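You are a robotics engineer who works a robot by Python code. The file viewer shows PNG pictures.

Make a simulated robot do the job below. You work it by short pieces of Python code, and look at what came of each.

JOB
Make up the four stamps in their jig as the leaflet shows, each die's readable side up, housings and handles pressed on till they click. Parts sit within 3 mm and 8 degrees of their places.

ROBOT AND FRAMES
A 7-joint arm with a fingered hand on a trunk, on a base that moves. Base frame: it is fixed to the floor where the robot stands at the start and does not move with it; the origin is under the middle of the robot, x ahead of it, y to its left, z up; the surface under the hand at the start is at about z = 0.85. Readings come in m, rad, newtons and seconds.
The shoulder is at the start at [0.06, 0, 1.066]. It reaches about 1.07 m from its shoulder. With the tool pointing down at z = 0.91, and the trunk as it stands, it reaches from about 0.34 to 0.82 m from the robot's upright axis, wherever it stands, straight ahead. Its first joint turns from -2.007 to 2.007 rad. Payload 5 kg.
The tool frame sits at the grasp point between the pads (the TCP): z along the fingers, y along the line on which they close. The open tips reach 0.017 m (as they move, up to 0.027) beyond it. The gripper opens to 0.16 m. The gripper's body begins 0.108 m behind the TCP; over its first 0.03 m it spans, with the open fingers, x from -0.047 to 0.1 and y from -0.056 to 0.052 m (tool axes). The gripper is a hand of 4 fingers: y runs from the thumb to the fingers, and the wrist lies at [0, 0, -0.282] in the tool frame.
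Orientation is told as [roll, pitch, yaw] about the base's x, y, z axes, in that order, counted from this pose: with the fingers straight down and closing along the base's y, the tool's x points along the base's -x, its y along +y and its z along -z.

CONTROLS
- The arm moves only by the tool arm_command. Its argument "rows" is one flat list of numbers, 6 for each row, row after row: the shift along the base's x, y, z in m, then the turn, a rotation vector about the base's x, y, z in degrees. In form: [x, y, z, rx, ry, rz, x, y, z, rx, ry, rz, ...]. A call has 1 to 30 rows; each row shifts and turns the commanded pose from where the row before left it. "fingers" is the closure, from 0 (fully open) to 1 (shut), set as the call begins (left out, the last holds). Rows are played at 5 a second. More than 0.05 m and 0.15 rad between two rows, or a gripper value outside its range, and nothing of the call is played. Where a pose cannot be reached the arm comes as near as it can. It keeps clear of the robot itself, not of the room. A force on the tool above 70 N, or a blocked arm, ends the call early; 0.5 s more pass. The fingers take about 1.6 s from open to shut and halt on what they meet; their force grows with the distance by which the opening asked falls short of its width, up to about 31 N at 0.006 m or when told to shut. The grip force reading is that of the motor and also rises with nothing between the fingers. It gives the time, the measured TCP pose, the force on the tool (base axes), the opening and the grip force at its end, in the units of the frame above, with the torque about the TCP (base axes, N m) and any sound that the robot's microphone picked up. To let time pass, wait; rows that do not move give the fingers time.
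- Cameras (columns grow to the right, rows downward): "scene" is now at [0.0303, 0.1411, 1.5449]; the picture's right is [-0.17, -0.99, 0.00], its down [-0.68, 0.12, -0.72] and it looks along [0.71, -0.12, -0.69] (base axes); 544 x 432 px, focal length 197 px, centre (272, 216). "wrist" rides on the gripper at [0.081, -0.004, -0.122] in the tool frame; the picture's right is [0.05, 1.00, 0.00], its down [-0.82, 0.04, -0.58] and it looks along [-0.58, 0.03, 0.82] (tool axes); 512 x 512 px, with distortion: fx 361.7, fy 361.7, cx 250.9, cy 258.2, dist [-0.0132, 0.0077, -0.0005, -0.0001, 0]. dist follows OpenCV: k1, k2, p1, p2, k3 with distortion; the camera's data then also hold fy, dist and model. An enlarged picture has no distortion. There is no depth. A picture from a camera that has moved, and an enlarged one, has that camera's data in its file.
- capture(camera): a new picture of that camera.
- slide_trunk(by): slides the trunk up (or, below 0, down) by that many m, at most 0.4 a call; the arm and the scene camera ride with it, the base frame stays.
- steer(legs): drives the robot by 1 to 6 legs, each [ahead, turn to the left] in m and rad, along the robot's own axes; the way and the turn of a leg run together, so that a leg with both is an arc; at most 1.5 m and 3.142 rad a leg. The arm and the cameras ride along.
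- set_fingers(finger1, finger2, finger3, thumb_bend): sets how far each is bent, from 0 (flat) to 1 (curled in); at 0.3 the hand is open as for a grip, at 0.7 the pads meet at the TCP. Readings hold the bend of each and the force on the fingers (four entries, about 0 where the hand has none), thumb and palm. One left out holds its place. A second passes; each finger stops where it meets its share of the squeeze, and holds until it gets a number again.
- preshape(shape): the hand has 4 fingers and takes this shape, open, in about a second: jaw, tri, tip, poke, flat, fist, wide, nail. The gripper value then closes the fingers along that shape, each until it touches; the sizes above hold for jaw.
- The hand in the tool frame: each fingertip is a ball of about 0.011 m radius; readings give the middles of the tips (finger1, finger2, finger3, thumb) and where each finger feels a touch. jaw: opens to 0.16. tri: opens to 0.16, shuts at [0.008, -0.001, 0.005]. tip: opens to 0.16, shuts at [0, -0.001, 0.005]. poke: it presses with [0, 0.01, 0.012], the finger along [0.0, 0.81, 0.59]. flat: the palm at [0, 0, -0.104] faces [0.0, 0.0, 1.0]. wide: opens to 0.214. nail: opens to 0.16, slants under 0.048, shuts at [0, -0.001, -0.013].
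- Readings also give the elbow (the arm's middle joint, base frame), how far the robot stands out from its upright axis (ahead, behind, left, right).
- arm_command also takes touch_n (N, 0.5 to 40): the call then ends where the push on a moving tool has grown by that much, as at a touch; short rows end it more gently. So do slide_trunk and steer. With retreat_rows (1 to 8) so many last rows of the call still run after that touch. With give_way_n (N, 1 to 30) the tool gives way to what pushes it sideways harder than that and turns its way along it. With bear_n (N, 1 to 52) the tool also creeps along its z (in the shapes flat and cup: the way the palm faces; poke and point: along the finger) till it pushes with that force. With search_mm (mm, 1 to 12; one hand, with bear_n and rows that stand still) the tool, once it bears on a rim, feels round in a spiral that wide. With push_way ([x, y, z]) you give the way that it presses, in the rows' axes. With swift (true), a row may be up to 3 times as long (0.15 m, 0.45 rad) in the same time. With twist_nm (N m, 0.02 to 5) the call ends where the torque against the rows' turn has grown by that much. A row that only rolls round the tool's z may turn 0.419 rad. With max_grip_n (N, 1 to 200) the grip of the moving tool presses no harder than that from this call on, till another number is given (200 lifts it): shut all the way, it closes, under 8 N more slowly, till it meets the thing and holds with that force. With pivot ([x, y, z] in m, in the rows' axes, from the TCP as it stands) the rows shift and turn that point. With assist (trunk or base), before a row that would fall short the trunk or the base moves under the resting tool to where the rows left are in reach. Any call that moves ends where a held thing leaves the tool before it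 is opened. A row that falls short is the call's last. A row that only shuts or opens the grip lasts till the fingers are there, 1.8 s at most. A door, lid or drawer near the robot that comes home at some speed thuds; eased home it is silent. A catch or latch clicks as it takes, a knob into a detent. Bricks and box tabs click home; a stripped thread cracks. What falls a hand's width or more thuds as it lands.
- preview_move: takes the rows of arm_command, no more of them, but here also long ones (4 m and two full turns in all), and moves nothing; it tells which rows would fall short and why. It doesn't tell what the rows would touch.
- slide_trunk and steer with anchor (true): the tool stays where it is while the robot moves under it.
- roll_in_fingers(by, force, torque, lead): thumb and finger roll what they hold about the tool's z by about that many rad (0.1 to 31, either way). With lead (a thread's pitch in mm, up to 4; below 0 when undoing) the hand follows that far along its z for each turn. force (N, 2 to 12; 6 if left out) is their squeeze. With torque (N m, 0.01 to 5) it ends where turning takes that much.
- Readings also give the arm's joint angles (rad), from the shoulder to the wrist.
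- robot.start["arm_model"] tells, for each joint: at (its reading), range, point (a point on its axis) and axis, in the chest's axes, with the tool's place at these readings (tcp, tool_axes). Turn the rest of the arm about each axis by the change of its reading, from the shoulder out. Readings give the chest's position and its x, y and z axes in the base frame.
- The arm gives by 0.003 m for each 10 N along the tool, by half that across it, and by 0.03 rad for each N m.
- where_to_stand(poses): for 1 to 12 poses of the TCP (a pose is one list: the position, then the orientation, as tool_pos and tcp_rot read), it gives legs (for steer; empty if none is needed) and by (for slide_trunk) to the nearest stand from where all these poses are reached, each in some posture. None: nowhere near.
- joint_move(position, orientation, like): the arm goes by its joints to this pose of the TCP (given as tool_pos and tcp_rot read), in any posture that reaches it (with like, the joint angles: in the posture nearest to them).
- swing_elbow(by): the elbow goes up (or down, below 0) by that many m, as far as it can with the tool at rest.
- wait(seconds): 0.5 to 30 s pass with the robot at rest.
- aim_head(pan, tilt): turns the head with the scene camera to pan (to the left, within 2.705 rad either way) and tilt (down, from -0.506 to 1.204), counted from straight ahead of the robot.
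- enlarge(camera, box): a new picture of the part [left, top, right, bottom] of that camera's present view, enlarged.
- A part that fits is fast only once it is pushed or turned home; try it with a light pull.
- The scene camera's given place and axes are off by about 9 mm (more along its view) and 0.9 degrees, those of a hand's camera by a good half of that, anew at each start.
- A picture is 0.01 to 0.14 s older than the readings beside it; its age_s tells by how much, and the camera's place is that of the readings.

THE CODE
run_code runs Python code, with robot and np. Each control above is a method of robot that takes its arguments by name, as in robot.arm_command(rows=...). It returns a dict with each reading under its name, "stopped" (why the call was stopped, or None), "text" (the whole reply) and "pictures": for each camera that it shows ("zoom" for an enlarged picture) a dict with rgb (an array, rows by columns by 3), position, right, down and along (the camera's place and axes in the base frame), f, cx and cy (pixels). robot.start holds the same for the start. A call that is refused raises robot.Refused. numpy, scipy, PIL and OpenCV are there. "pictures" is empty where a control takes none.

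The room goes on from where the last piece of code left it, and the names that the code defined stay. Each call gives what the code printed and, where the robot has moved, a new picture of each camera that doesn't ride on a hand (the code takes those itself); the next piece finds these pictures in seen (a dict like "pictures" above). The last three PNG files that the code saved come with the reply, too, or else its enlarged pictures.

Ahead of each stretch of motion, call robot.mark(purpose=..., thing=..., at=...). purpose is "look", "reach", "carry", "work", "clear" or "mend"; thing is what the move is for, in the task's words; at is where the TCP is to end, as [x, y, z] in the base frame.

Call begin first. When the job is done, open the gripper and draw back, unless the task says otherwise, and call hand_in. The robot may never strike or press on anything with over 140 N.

Request:
begin()

```text
The code runs in /workdir/runs/start0.
time_s: 0.0
tool_pos: [0.4908, -0.063, 1.1166]
tcp_rot: [0.0, 0.0, 0.0]
ft_force: [0.1, 0.5, 0.2]
ft_torque: [0.01, 0.0, -0.01]
width: 0.1597
finger_force: 0.1
shape: jaw
bend: [0.3, 0.3, 0.3, 0.3]
finger forces: [0.0, 0.0, 0.0, 0.1, 0.0, 0.1]
fingertips: [[0.0299, 0.0906, 0.0068], [-0.0003, 0.0899, 0.0075], [-0.03, 0.0903, 0.0067], [0.0001, -0.092, 0.0036]]
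joint angles: [0.377, 0.012, 0.236, 1.798, -0.475, 1.59, -2.182]
elbow: [0.102, -0.006, 1.4518]
trunk travel left (down, up): [-0.675, 0.315]
robot x, y, heading: [-0.0034, -0.0031, -0.001]
stands out: [0.556, 0.302, 0.345, 0.345]
chest position: [-0.0005, -0.0002, 1.0661]
chest axes: [[1.0, 0.0, 0.0], [0.0, 1.0, 0.0], [0.0, 0.0, 1.0]]
head pan, tilt: [-0.171, 0.763]
at 0 s; pictures: scene
```

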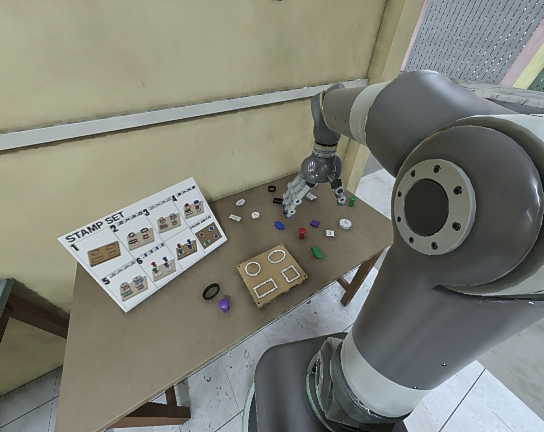

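```python
print(robot.start.keys())
print({k:v for k,v in robot.start.items() if k not in('pictures','text')})
from PIL import Image
def save(p,name):
    Image.fromarray(np.asarray(p['rgb']).astype(np.uint8)).save(name)
r=robot.enlarge(camera='scene',box=[50,165,240,320])
print(r['text']); print({k:(v if k!='rgb' else v.shape) for k,v in r['pictures']['zoom'].items()})
save(r['pictures']['zoom'],'leaf.png')
r=robot.enlarge(camera='scene',box=[190,170,380,325])
save(r['pictures']['zoom'],'parts.png')
r=robot.capture(camera='wrist')
save(r['pictures']['wrist'],'w.png')
print({k:(v if k!='rgb' else v.shape) for k,v in r['pictures']['wrist'].items()})
```

```text
dict_keys(['stopped', 'text', 'time_s', 'tool_pos', 'tcp_rot', 'ft_force', 'ft_torque', 'width', 'finger_force', 'shape', 'bend', 'finger forces', 'fingertips', 'joint angles', 'elbow', 'trunk travel left (down, up)', 'robot x, y, heading', 'stands out', 'chest position', 'chest axes', 'head pan, tilt', 'pictures', 'arm_model'])
{'stopped': None, 'time_s': 0.0, 'tool_pos': [0.4908, -0.063, 1.1166], 'tcp_rot': [0.0, 0.0, 0.0], 'ft_force': [0.1, 0.5, 0.2], 'ft_torque': [0.01, 0.0, -0.01], 'width': 0.1597, 'finger_force': 0.1, 'shape': 'jaw', 'bend': [0.3, 0.3, 0.3, 0.3], 'finger forces': [0.0, 0.0, 0.0, 0.1, 0.0, 0.1], 'fingertips': [[0.0299, 0.0906, 0.0068], [-0.0003, 0.0899, 0.0075], [-0.03, 0.0903, 0.0067], [0.0001, -0.092, 0.0036]], 'joint angles': [0.377, 0.012, 0.236, 1.798, -0.475, 1.59, -2.182], 'elbow': [0.102, -0.006, 1.4518], 'trunk travel left (down, up)': [-0.675, 0.315], 'robot x, y, heading': [-0.0034, -0.0031, -0.001], 'stands out': [0.556, 0.302, 0.345, 0.345], 'chest position': [-0.0005, -0.0002, 1.0661], 'chest axes': [[1.0, 0.0, 0.0], [0.0, 1.0, 0.0], [0.0, 0.0, 1.0]], 'head pan, tilt': [-0.171,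 0.763], 'arm_model': {'at': [0.37647, 0.01204, 0.23544, 1.79769, -0.47421, 1.58912, -2.18236], 'range': [[-1.95477, 1.95477], [-0.31416, 2.70526], [-2.56563, 2.56563], [0.03491, 2.56563], [-2.86234, 2.86234], [-2.86234, 2.86234], [-3.00197, 3.00197]], 'point': [[0.06, 0.0, -0.0999], [0.06, 0.0, 0.0001], [0.0613, -0.0006, 0.1161], [0.1034, -0.0073, 0.3865], [0.2337, -0.0259, 0.3951], [0.4909, -0.0622, 0.332], [0.4909, -0.0622, 0.262]], 'axis': [[0.0, 0.0, -1.0], [0.3676, 0.93, 0.0], [0.0112, -0.0045, 0.9999], [0.1406, 0.9901, 0.0029], [0.9621, -0.136, -0.2364], [0.4972, 0.7089, -0.5002], [0.0, -0.0001, -1.0]], 'slides': [False, False, False, False, False, False, False], 'tcp': [0.4909, -0.0622, 0.0502], 'tool_axes': [[-1.0, 0.0, 0.0], [0.0, 1.0, -0.0001], [0.0, -0.0001, -1.0]]}}
2.79 times; it has an f, cx and cy of its own
{'position': array([0.0303, 0.1411, 1.5449]), 'right': array([-0.1701, -0.9854,  0.    ]), 'down': array([-0.6809,  0.1175, -0.7229]), 'along': array([ 0.7124, -0.123 , -0.6909]), 'f': 548.6, 'cx': 626.0, 'cy': 142.1, 'age_s': 0.024, 'rgb': (432, 544, 3)}
{'position': array([ 0.4091, -0.0669,  1.2377]), 'right': array([-5.150e-02,  9.987e-01, -6.000e-04]), 'down': array([0.8161, 0.0425, 0.5763]), 'along': array([ 0.5756,  0.0292, -0.8172]), 'f': 361.7, 'cx': 250.9, 'cy': 258.2, 'fy': 361.7, 'dist': array([-0.0132,  0.0077, -0.0005, -0.0001,  0.    ]), 'model': 'radial', 'age_s': 0.019, 'rgb': (512, 512, 3)}
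at 0 s; pictures: leaf.png, parts.png, w.png
```

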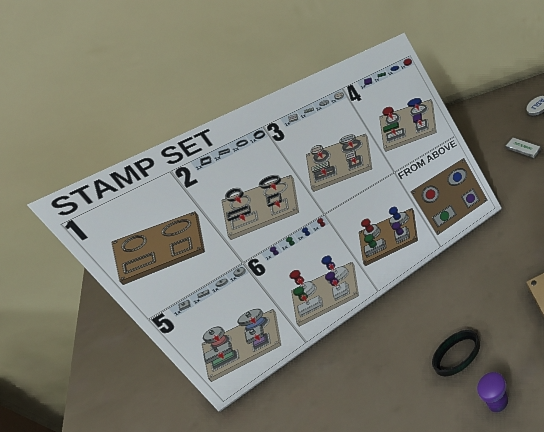

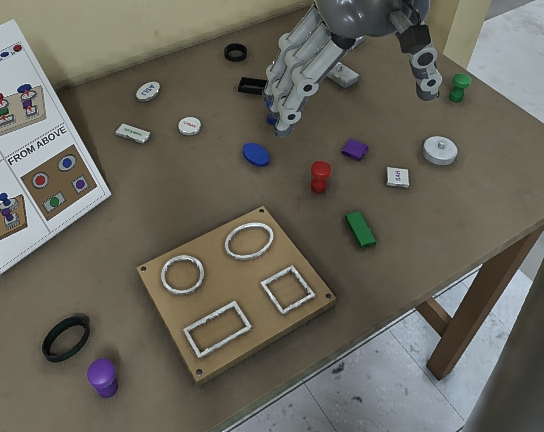

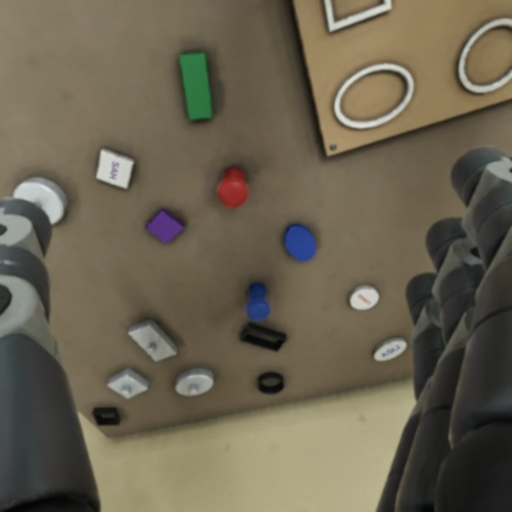

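```python
for i,b in enumerate([[100,195,190,267],[140,170,230,242],[90,240,180,312]]):
    r=robot.enlarge(camera='scene',box=b)
    im=Image.fromarray(r['pictures']['zoom']['rgb']).resize((1088,864),Image.LANCZOS); im.save(f'l{i}.png')
```

```text
at 0 s; pictures: l0.png, l1.png, l2.png
```

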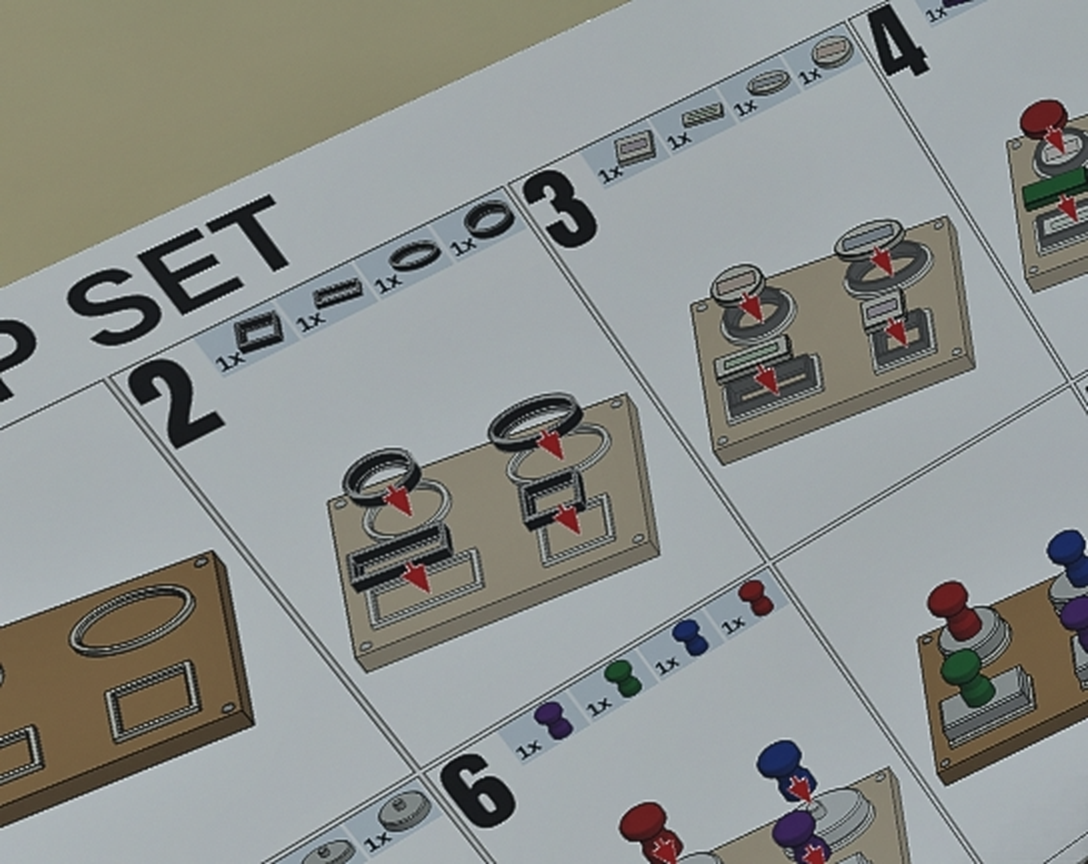

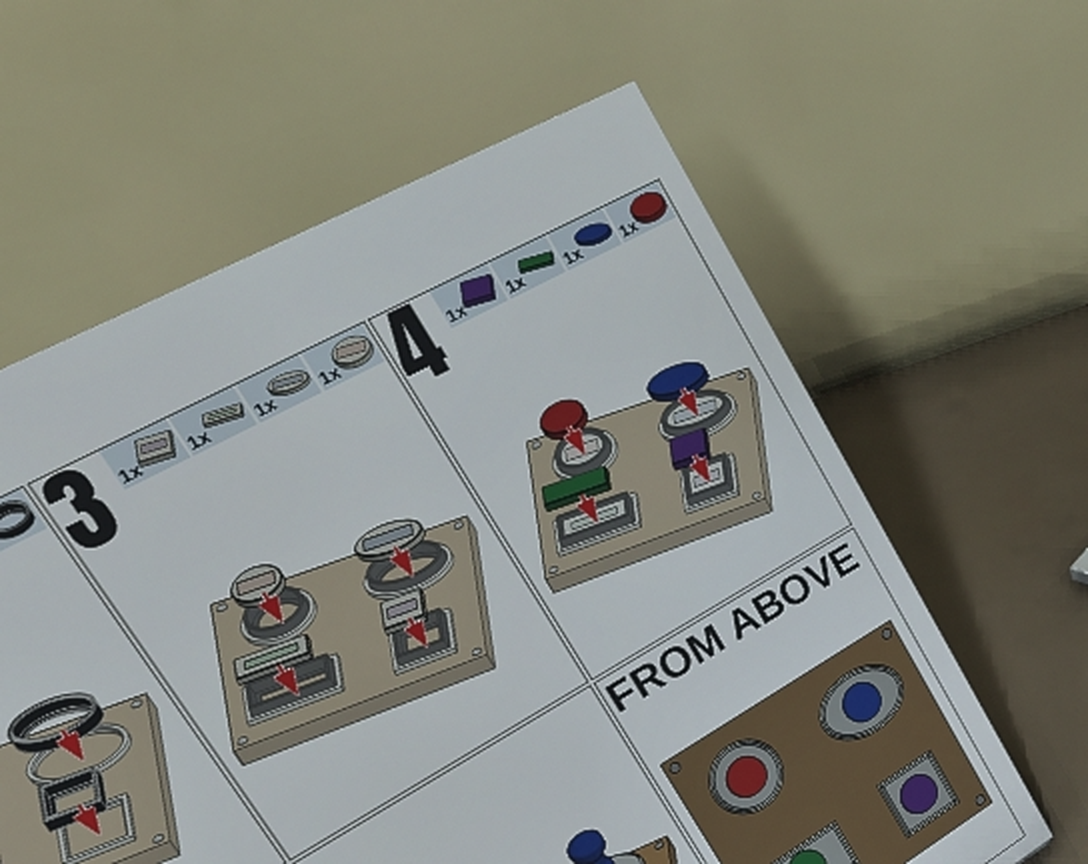

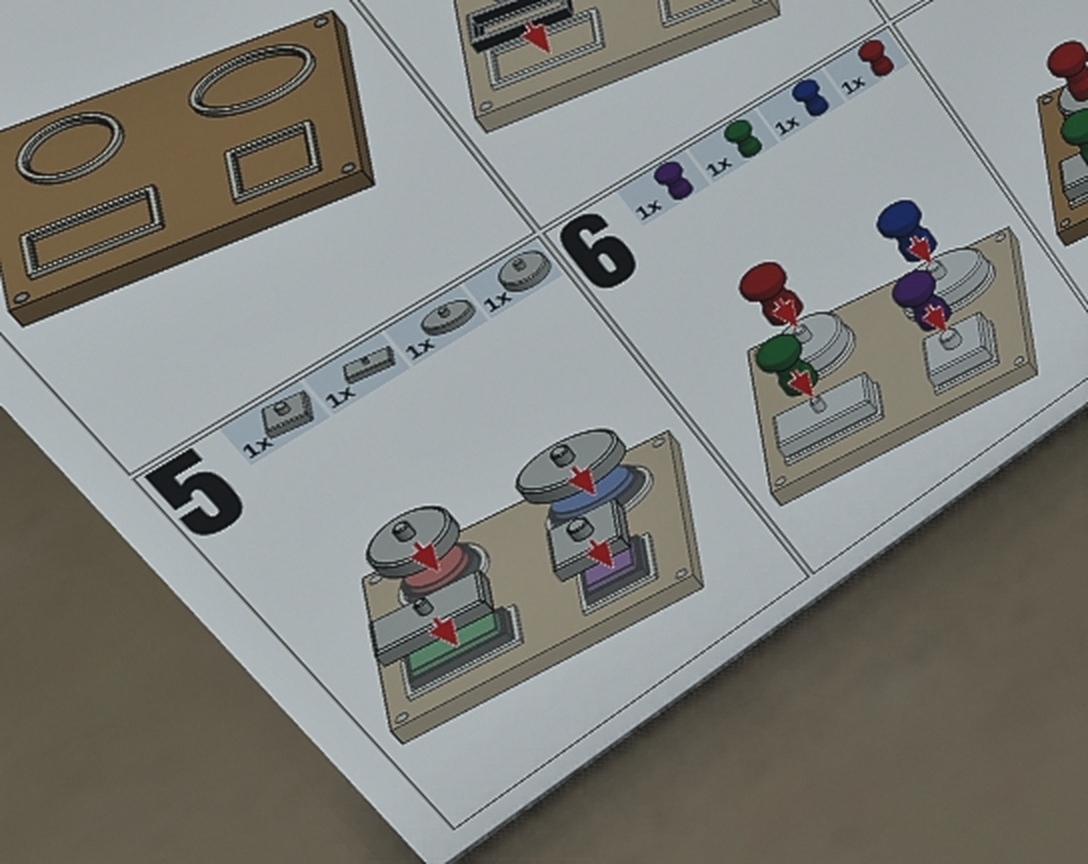

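```python
def zoom(cam,b,name,scale=2):
    r=robot.enlarge(camera=cam,box=b)
    p=r['pictures']['zoom']
    im=Image.fromarray(p['rgb']); im=im.resize((int(im.width*scale),int(im.height*scale)),Image.LANCZOS); im.save(name)
    return p
Z={}
Z['a']=zoom('scene',[220,175,310,247],'a.png')
Z['b']=zoom('scene',[280,185,370,257],'b.png')
Z['c']=zoom('scene',[228,238,318,310],'c.png')
```

```text
at 0 s; pictures: a.png, b.png, c.png
```

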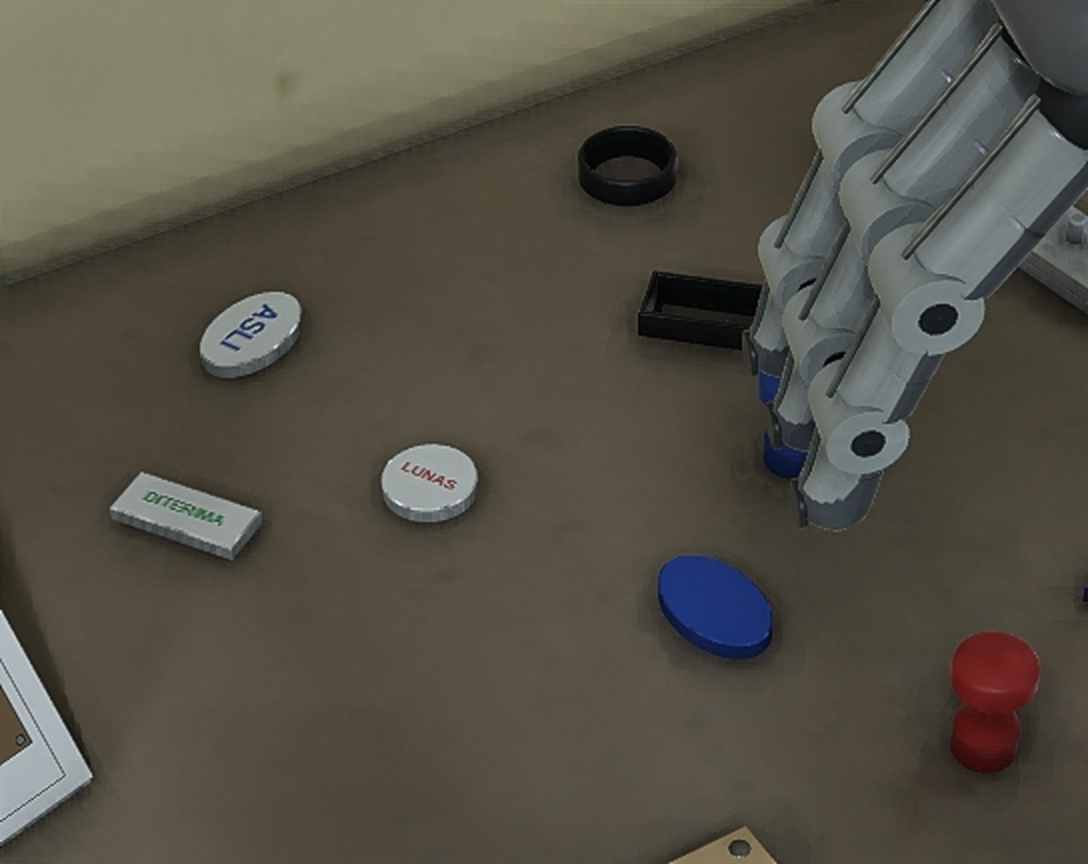

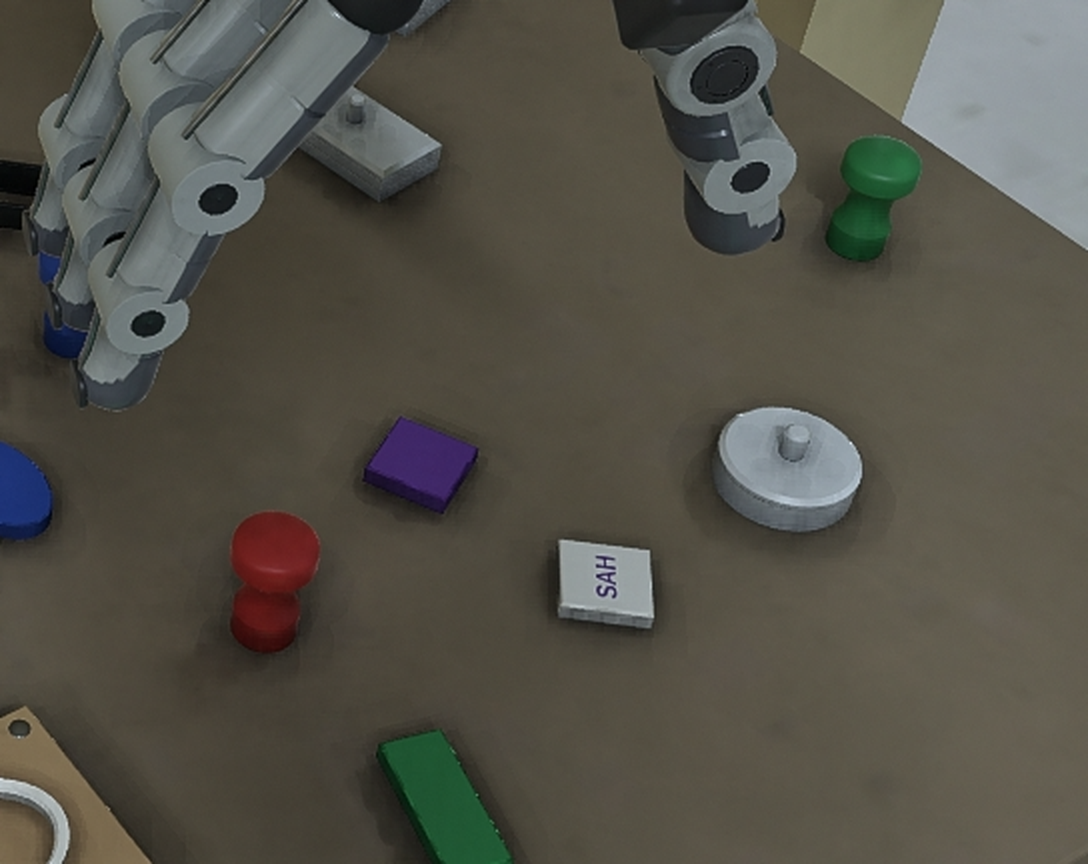

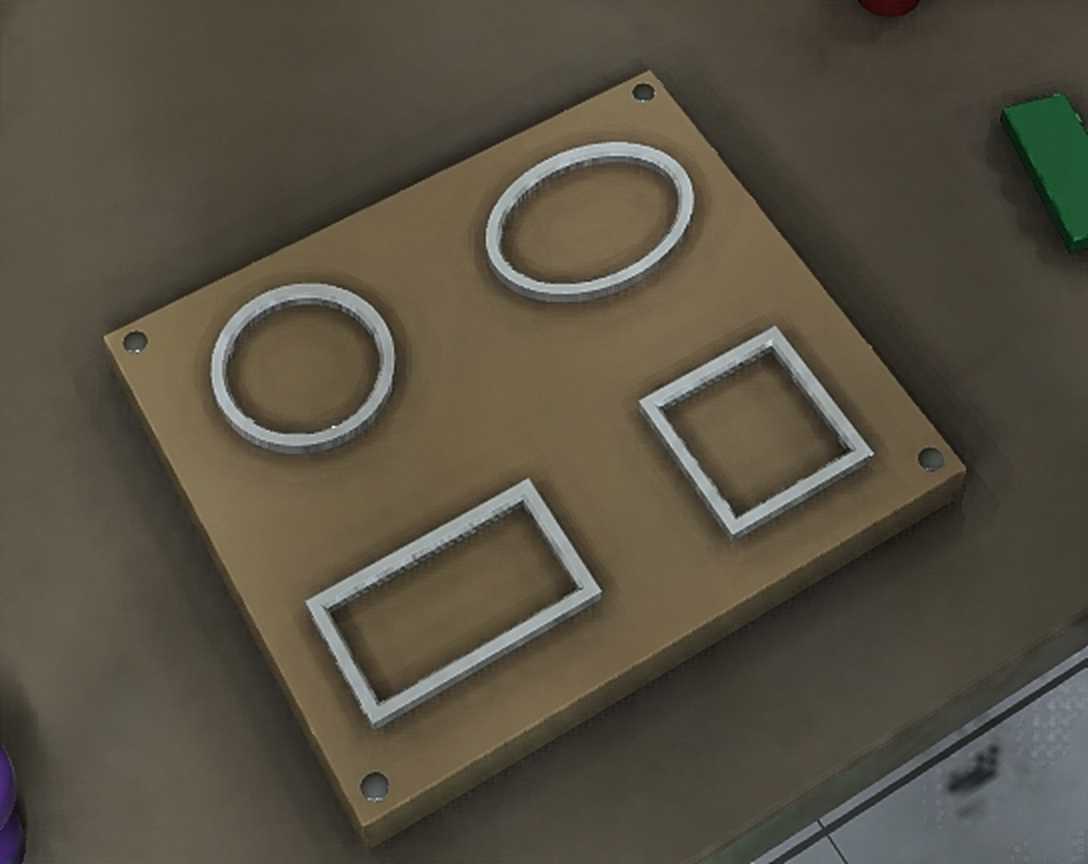

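```python
Z['wa']=zoom('wrist',[70,270,300,500],'a.png')
Z['wb']=zoom('wrist',[0,30,260,290],'b.png')
Z['wc']=zoom('wrist',[230,200,440,410],'c.png')
```

```text
at 0 s; pictures: a.png, b.png, c.png
```

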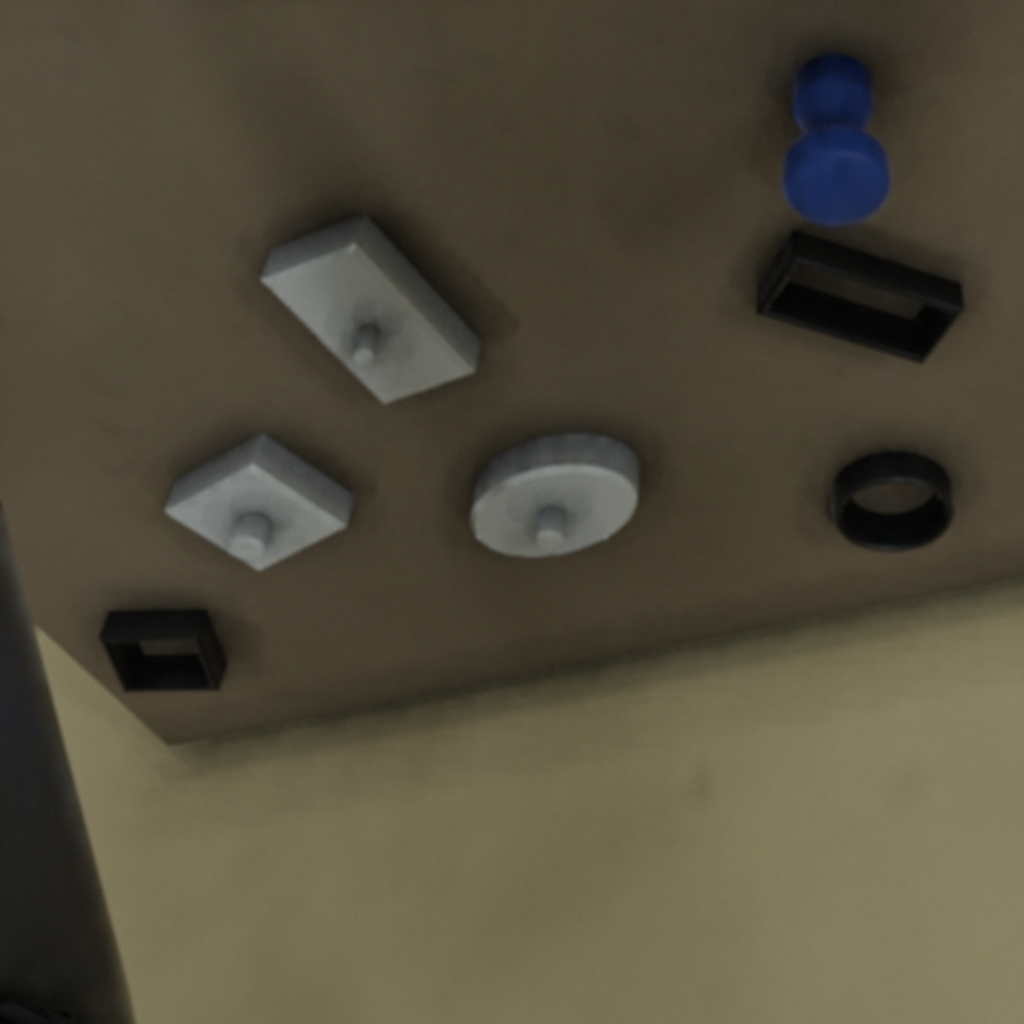

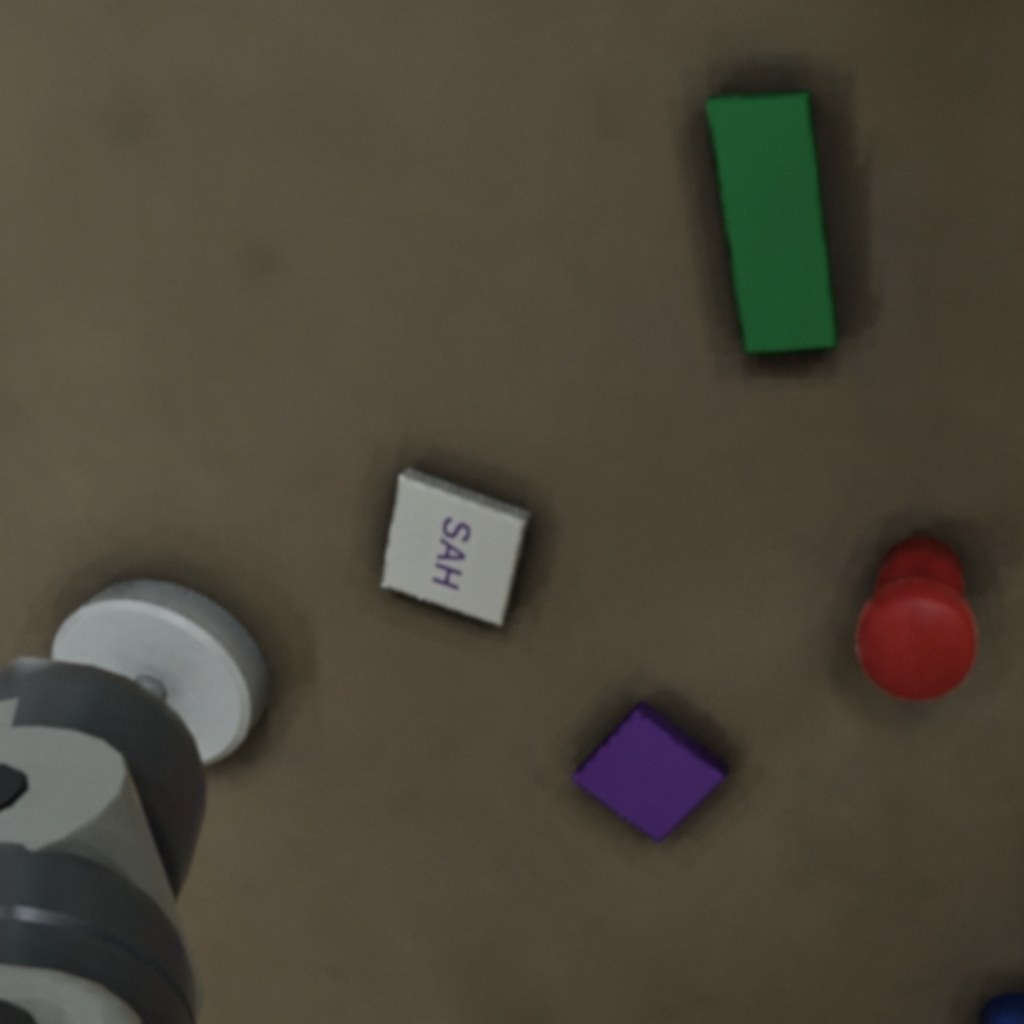

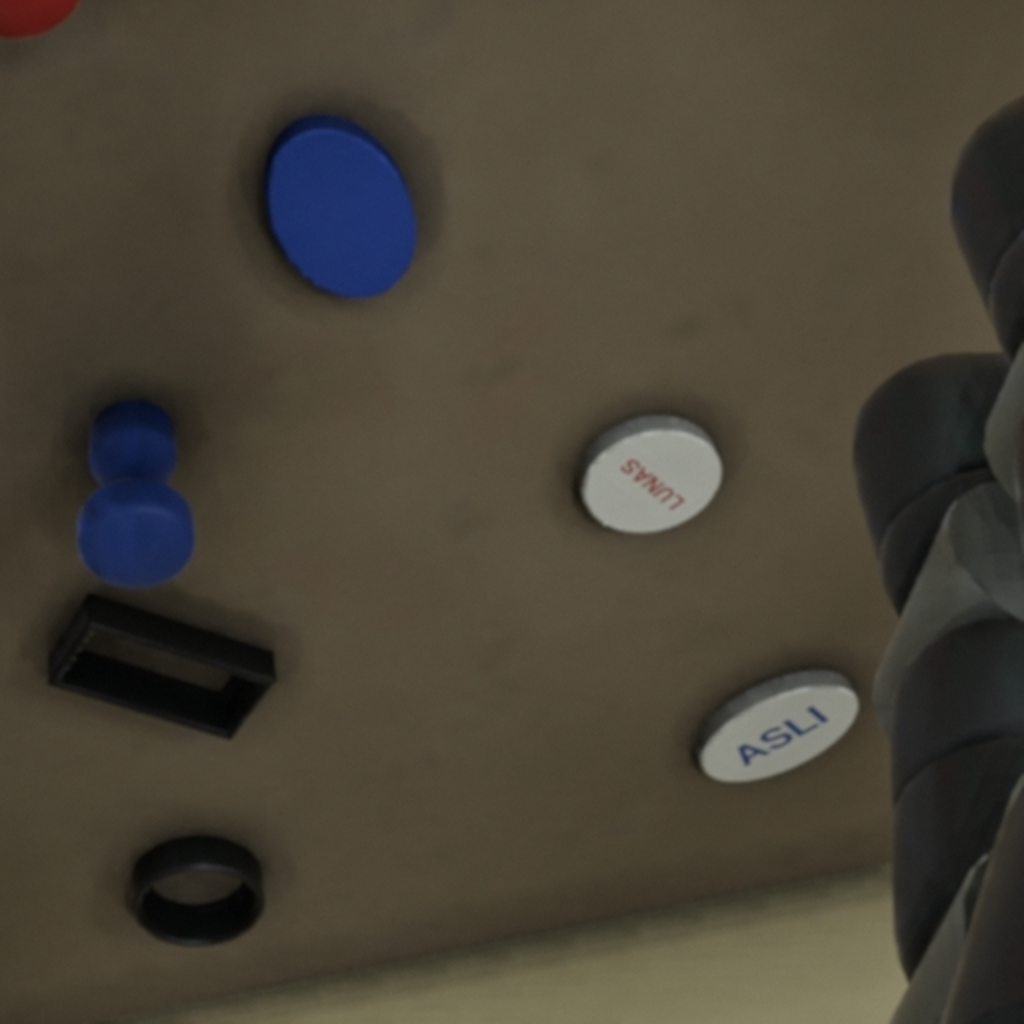

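```python
import cv2
from scipy.spatial.transform import Rotation as Rot
def ray(p,u,v):
    x=(u-p['cx'])/p['f']; y=(v-p['cy'])/p.get('fy',p['f'])
    if 'dist' in p and p.get('dist') is not None and np.any(p['dist']):
        K=np.array([[p['f'],0,p['cx']],[0,p.get('fy',p['f']),p['cy']],[0,0,1]])
        x,y=cv2.undistortPoints(np.array([[[u,v]]],float),K,np.array(p['dist']))[0,0]
    d=np.array(p['along'])+x*np.array(p['right'])+y*np.array(p['down'])
    return np.array(p['position']),d/np.linalg.norm(d)
def onz(p,u,v,z):
    o,d=ray(p,u,v); return o+d*(z-o[2])/d[2]
def proj(p,P):
    P=np.asarray(P,float)-np.array(p['position'])
    z=P@np.array(p['along']); x=P@np.array(p['right'])/z; y=P@np.array(p['down'])/z
    if 'dist' in p and p.get('dist') is not None:
        k1,k2,p1,p2,k3=p['dist']; r2=x*x+y*y; s=1+k1*r2+k2*r2*r2+k3*r2**3
        x,y=x*s+2*p1*x*y+p2*(r2+2*x*x), y*s+p1*(r2+2*y*y)+2*p2*x*y
    return np.stack([p['cx']+p['f']*x,p['cy']+p.get('fy',p['f'])*y],-1)
def topview(p,xr,yr,z,res):
    xs=np.arange(xr[1],xr[0],-res); ys=np.arange(yr[1],yr[0],-res)
    X,Y=np.meshgrid(xs,ys,indexing='ij')
    uv=proj(p,np.stack([X,Y,np.full_like(X,z)],-1)).astype(np.float32)
    return cv2.remap(np.asarray(p['rgb']),uv[...,0],uv[...,1],cv2.INTER_CUBIC)
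def grid(im,xr,yr,res,step):
    im=im.copy()
    for x in np.arange(np.ceil(xr[0]/step)*step,xr[1],step):
        r=int(round((xr[1]-x)/res)); cv2.line(im,(0,r),(im.shape[1],r),(255,255,0),1); cv2.putText(im,f'{x:.2f}',(2,r-2),0,0.4,(255,255,0),1)
    for y in np.arange(np.ceil(yr[0]/step)*step,yr[1],step):
        c=int(round((yr[1]-y)/res)); cv2.line(im,(c,0),(c,im.shape[0]),(255,255,0),1); cv2.putText(im,f'{y:.2f}',(c+2,12),0,0.4,(255,255,0),1)
    return im
S0=robot.enlarge(camera='scene',box=[170,160,400,343])['pictures']['zoom']
W0=robot.capture(camera='wrist')['pictures']['wrist']
xr=(0.2,1.0); yr=(-0.6,0.5)
Image.fromarray(grid(topview(S0,xr,yr,0.85,0.001),xr,yr,0.001,0.1)).save('a.png')
Image.fromarray(grid(topview(W0,xr,yr,0.85,0.001),xr,yr,0.001,0.1)).save('b.png')
p=zoom('scene',[300,165,400,245],'c.png')
```

```text
at 0 s; pictures: a.png, b.png, c.png
```

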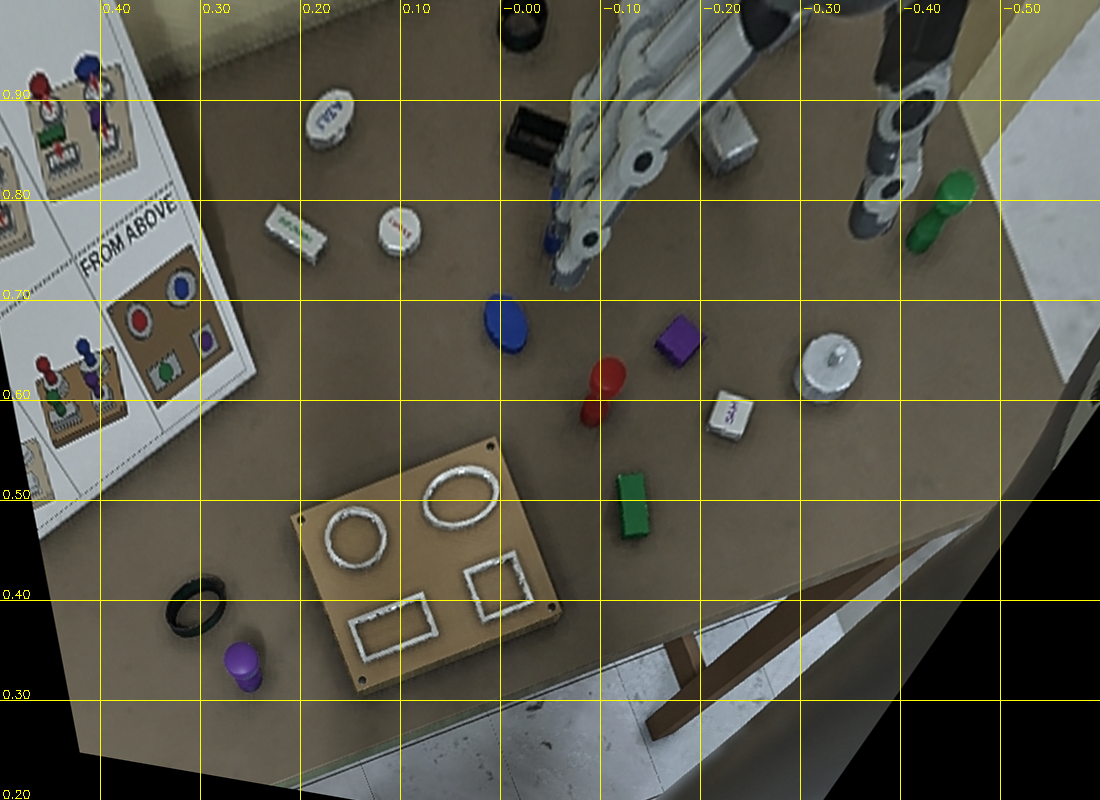

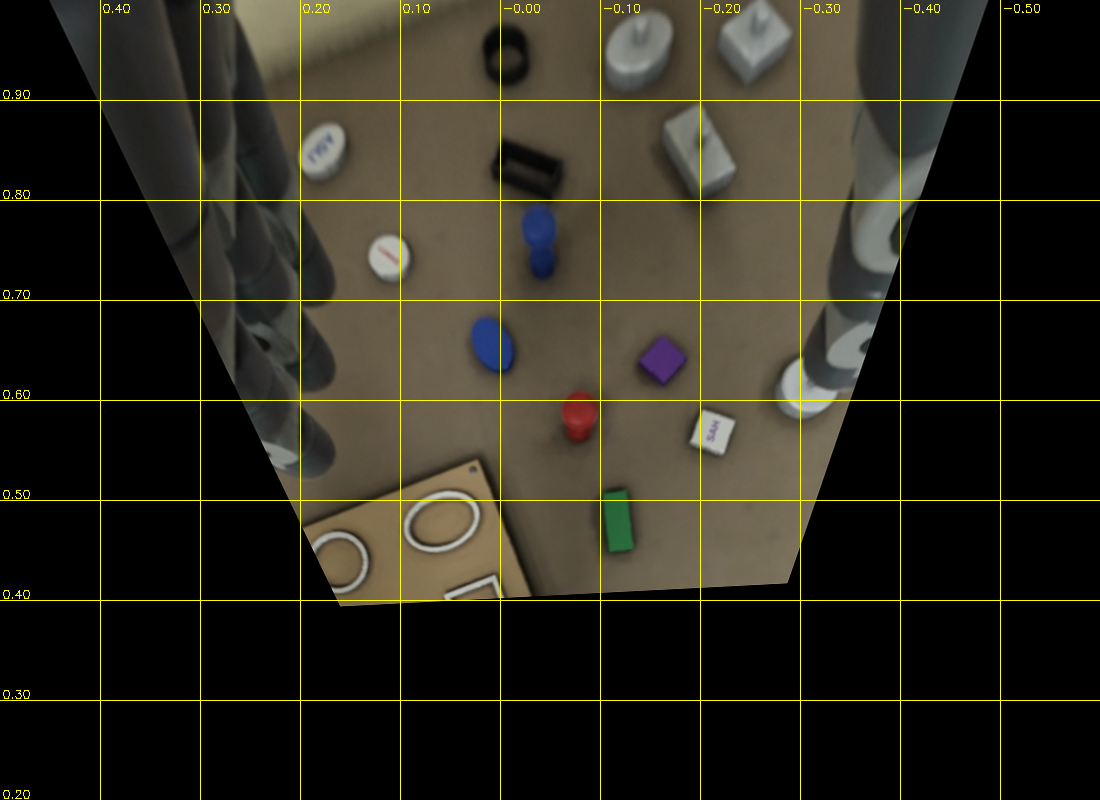

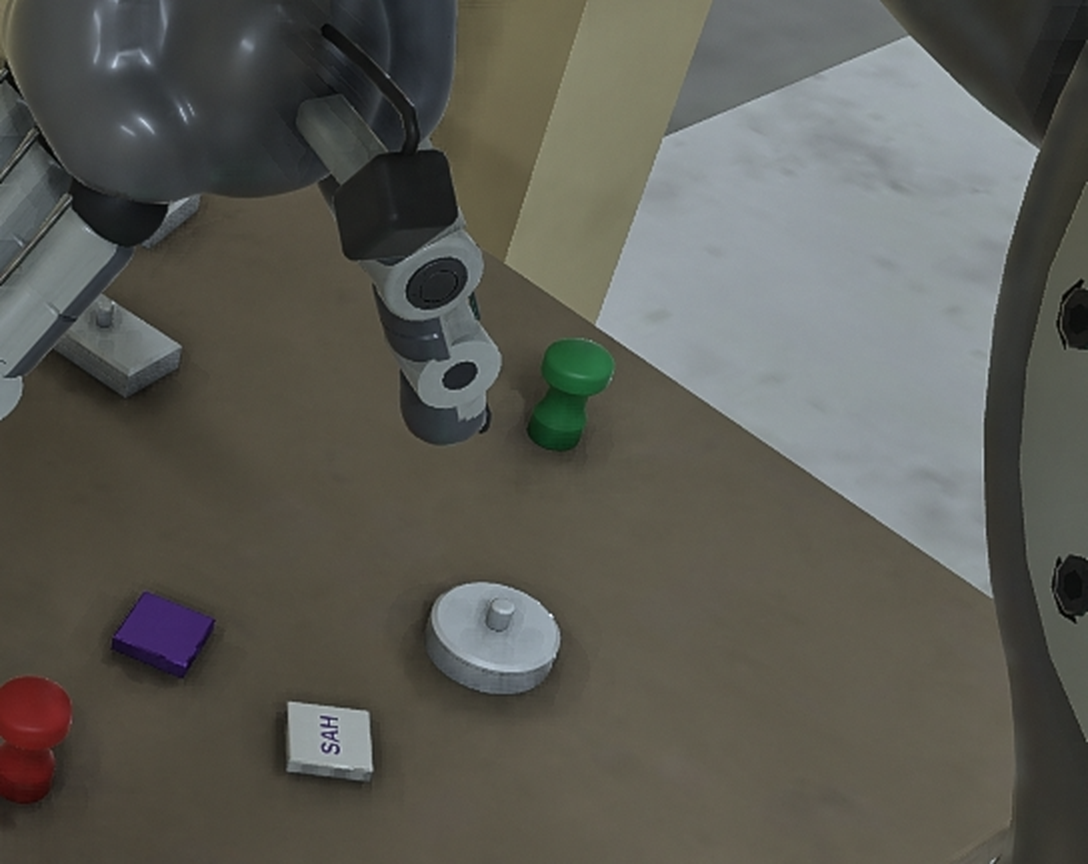

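```python
p=zoom('scene',[150,200,195,236],'a.png')
p=zoom('scene',[168,218,228,266],'b.png')
p=zoom('scene',[120,230,400,432],'c.png')
```

```text
at 0 s; pictures: a.png, b.png, c.png
```

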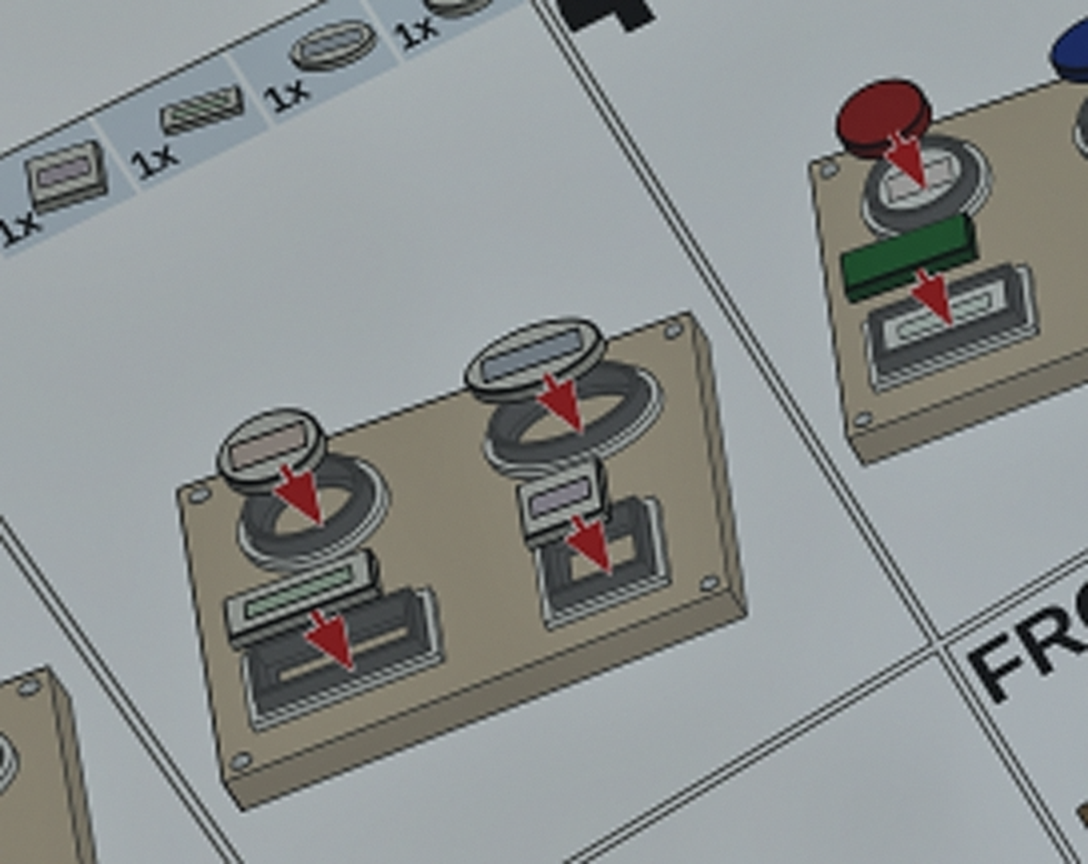

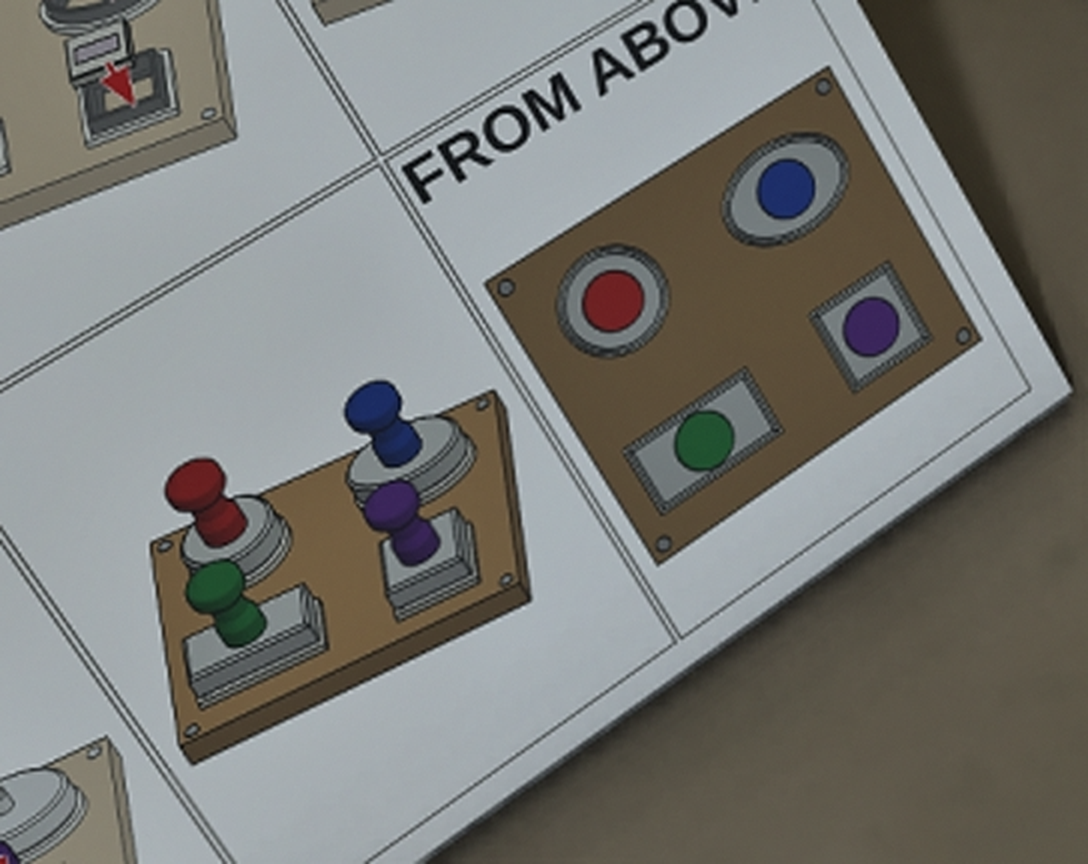

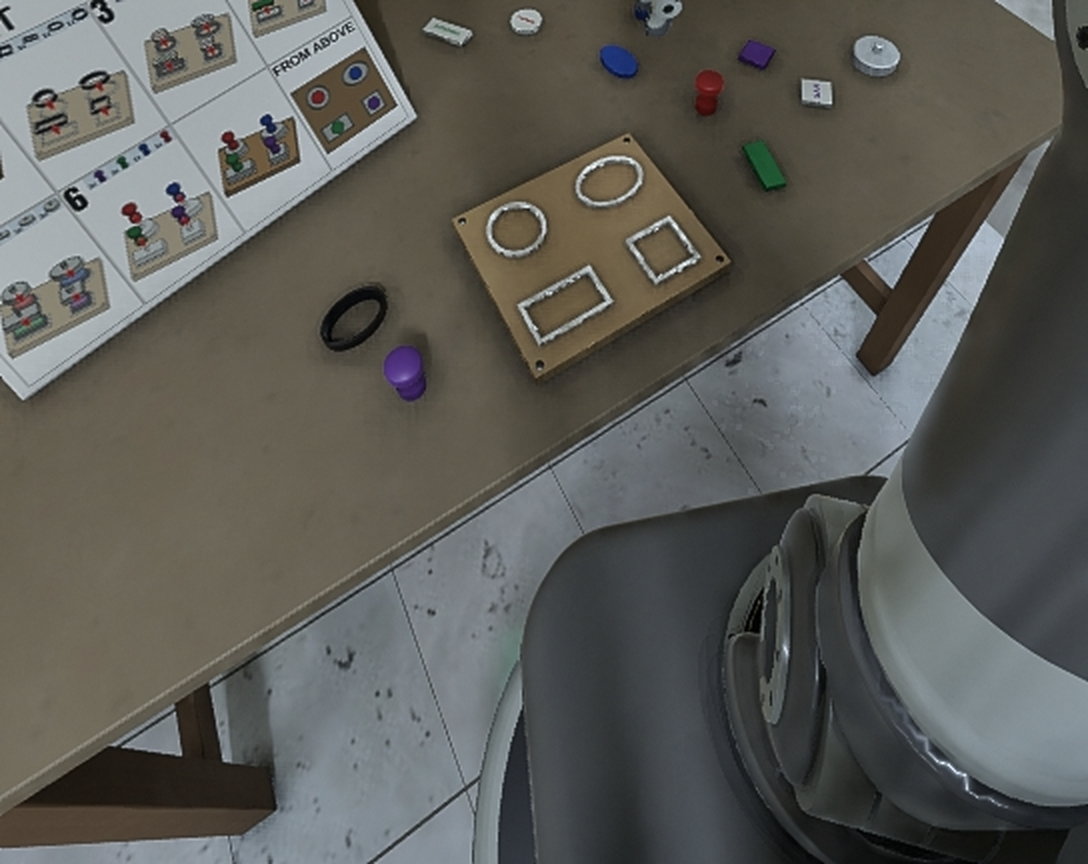

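```python
def W0px(u,v,z): return onz(W0,u,v,z)
for n,(u,v,z) in dict(sqring=(107,416,.862),rdring=(271,383,.862),rcring=(263,337,.862),asli=(390,349,.858),lunas=(364,298,.858),sqh=(128,383,.862),ovh=(195,381,.862),rch=(153,340,.862),corner=(108,437,.85)).items():
    print(n,W0px(u,v,z).round(3))
P=[[1.02,-0.33,0.865],[0.93,-0.005,0.865],[0.845,0.175,0.865],[0.38,0.31,0.865],[0.31,0.26,0.89],[0.35,0.12,0.89],[0.74,-0.40,0.89],[0.75,0.21,0.865]]
r=robot.where_to_stand(poses=[p+[0,0,0.36] for p in P]); print(r['text'])
print(r)
p=zoom('scene',[220,300,440,432],'a.png')
p=zoom('scene',[300,0,544,330],'b.png')
```

```text
sqring [ 1.044 -0.301  0.862]
rdring [ 0.929 -0.006  0.862]
rcring [ 0.818 -0.028  0.862]
asli [0.839 0.173 0.858]
lunas [0.736 0.108 0.858]
sqh [ 0.942 -0.247  0.862]
ovh [ 0.93  -0.134  0.862]
rch [ 0.833 -0.194  0.862]
corner [ 1.141 -0.32   0.85 ]
legs: [[0.0, -0.644], [0.375, 0.0], [0.0, 0.644]]
by: 0.1
{'stopped': None, 'text': 'legs: [[0.0, -0.644], [0.375, 0.0], [0.0, 0.644]]\nby: 0.1', 'legs': [[0.0, -0.644], [0.375, 0.0], [0.0, 0.644]], 'by': 0.1, 'pictures': {}}
at 0 s; pictures: scene, a.png, b.png
```

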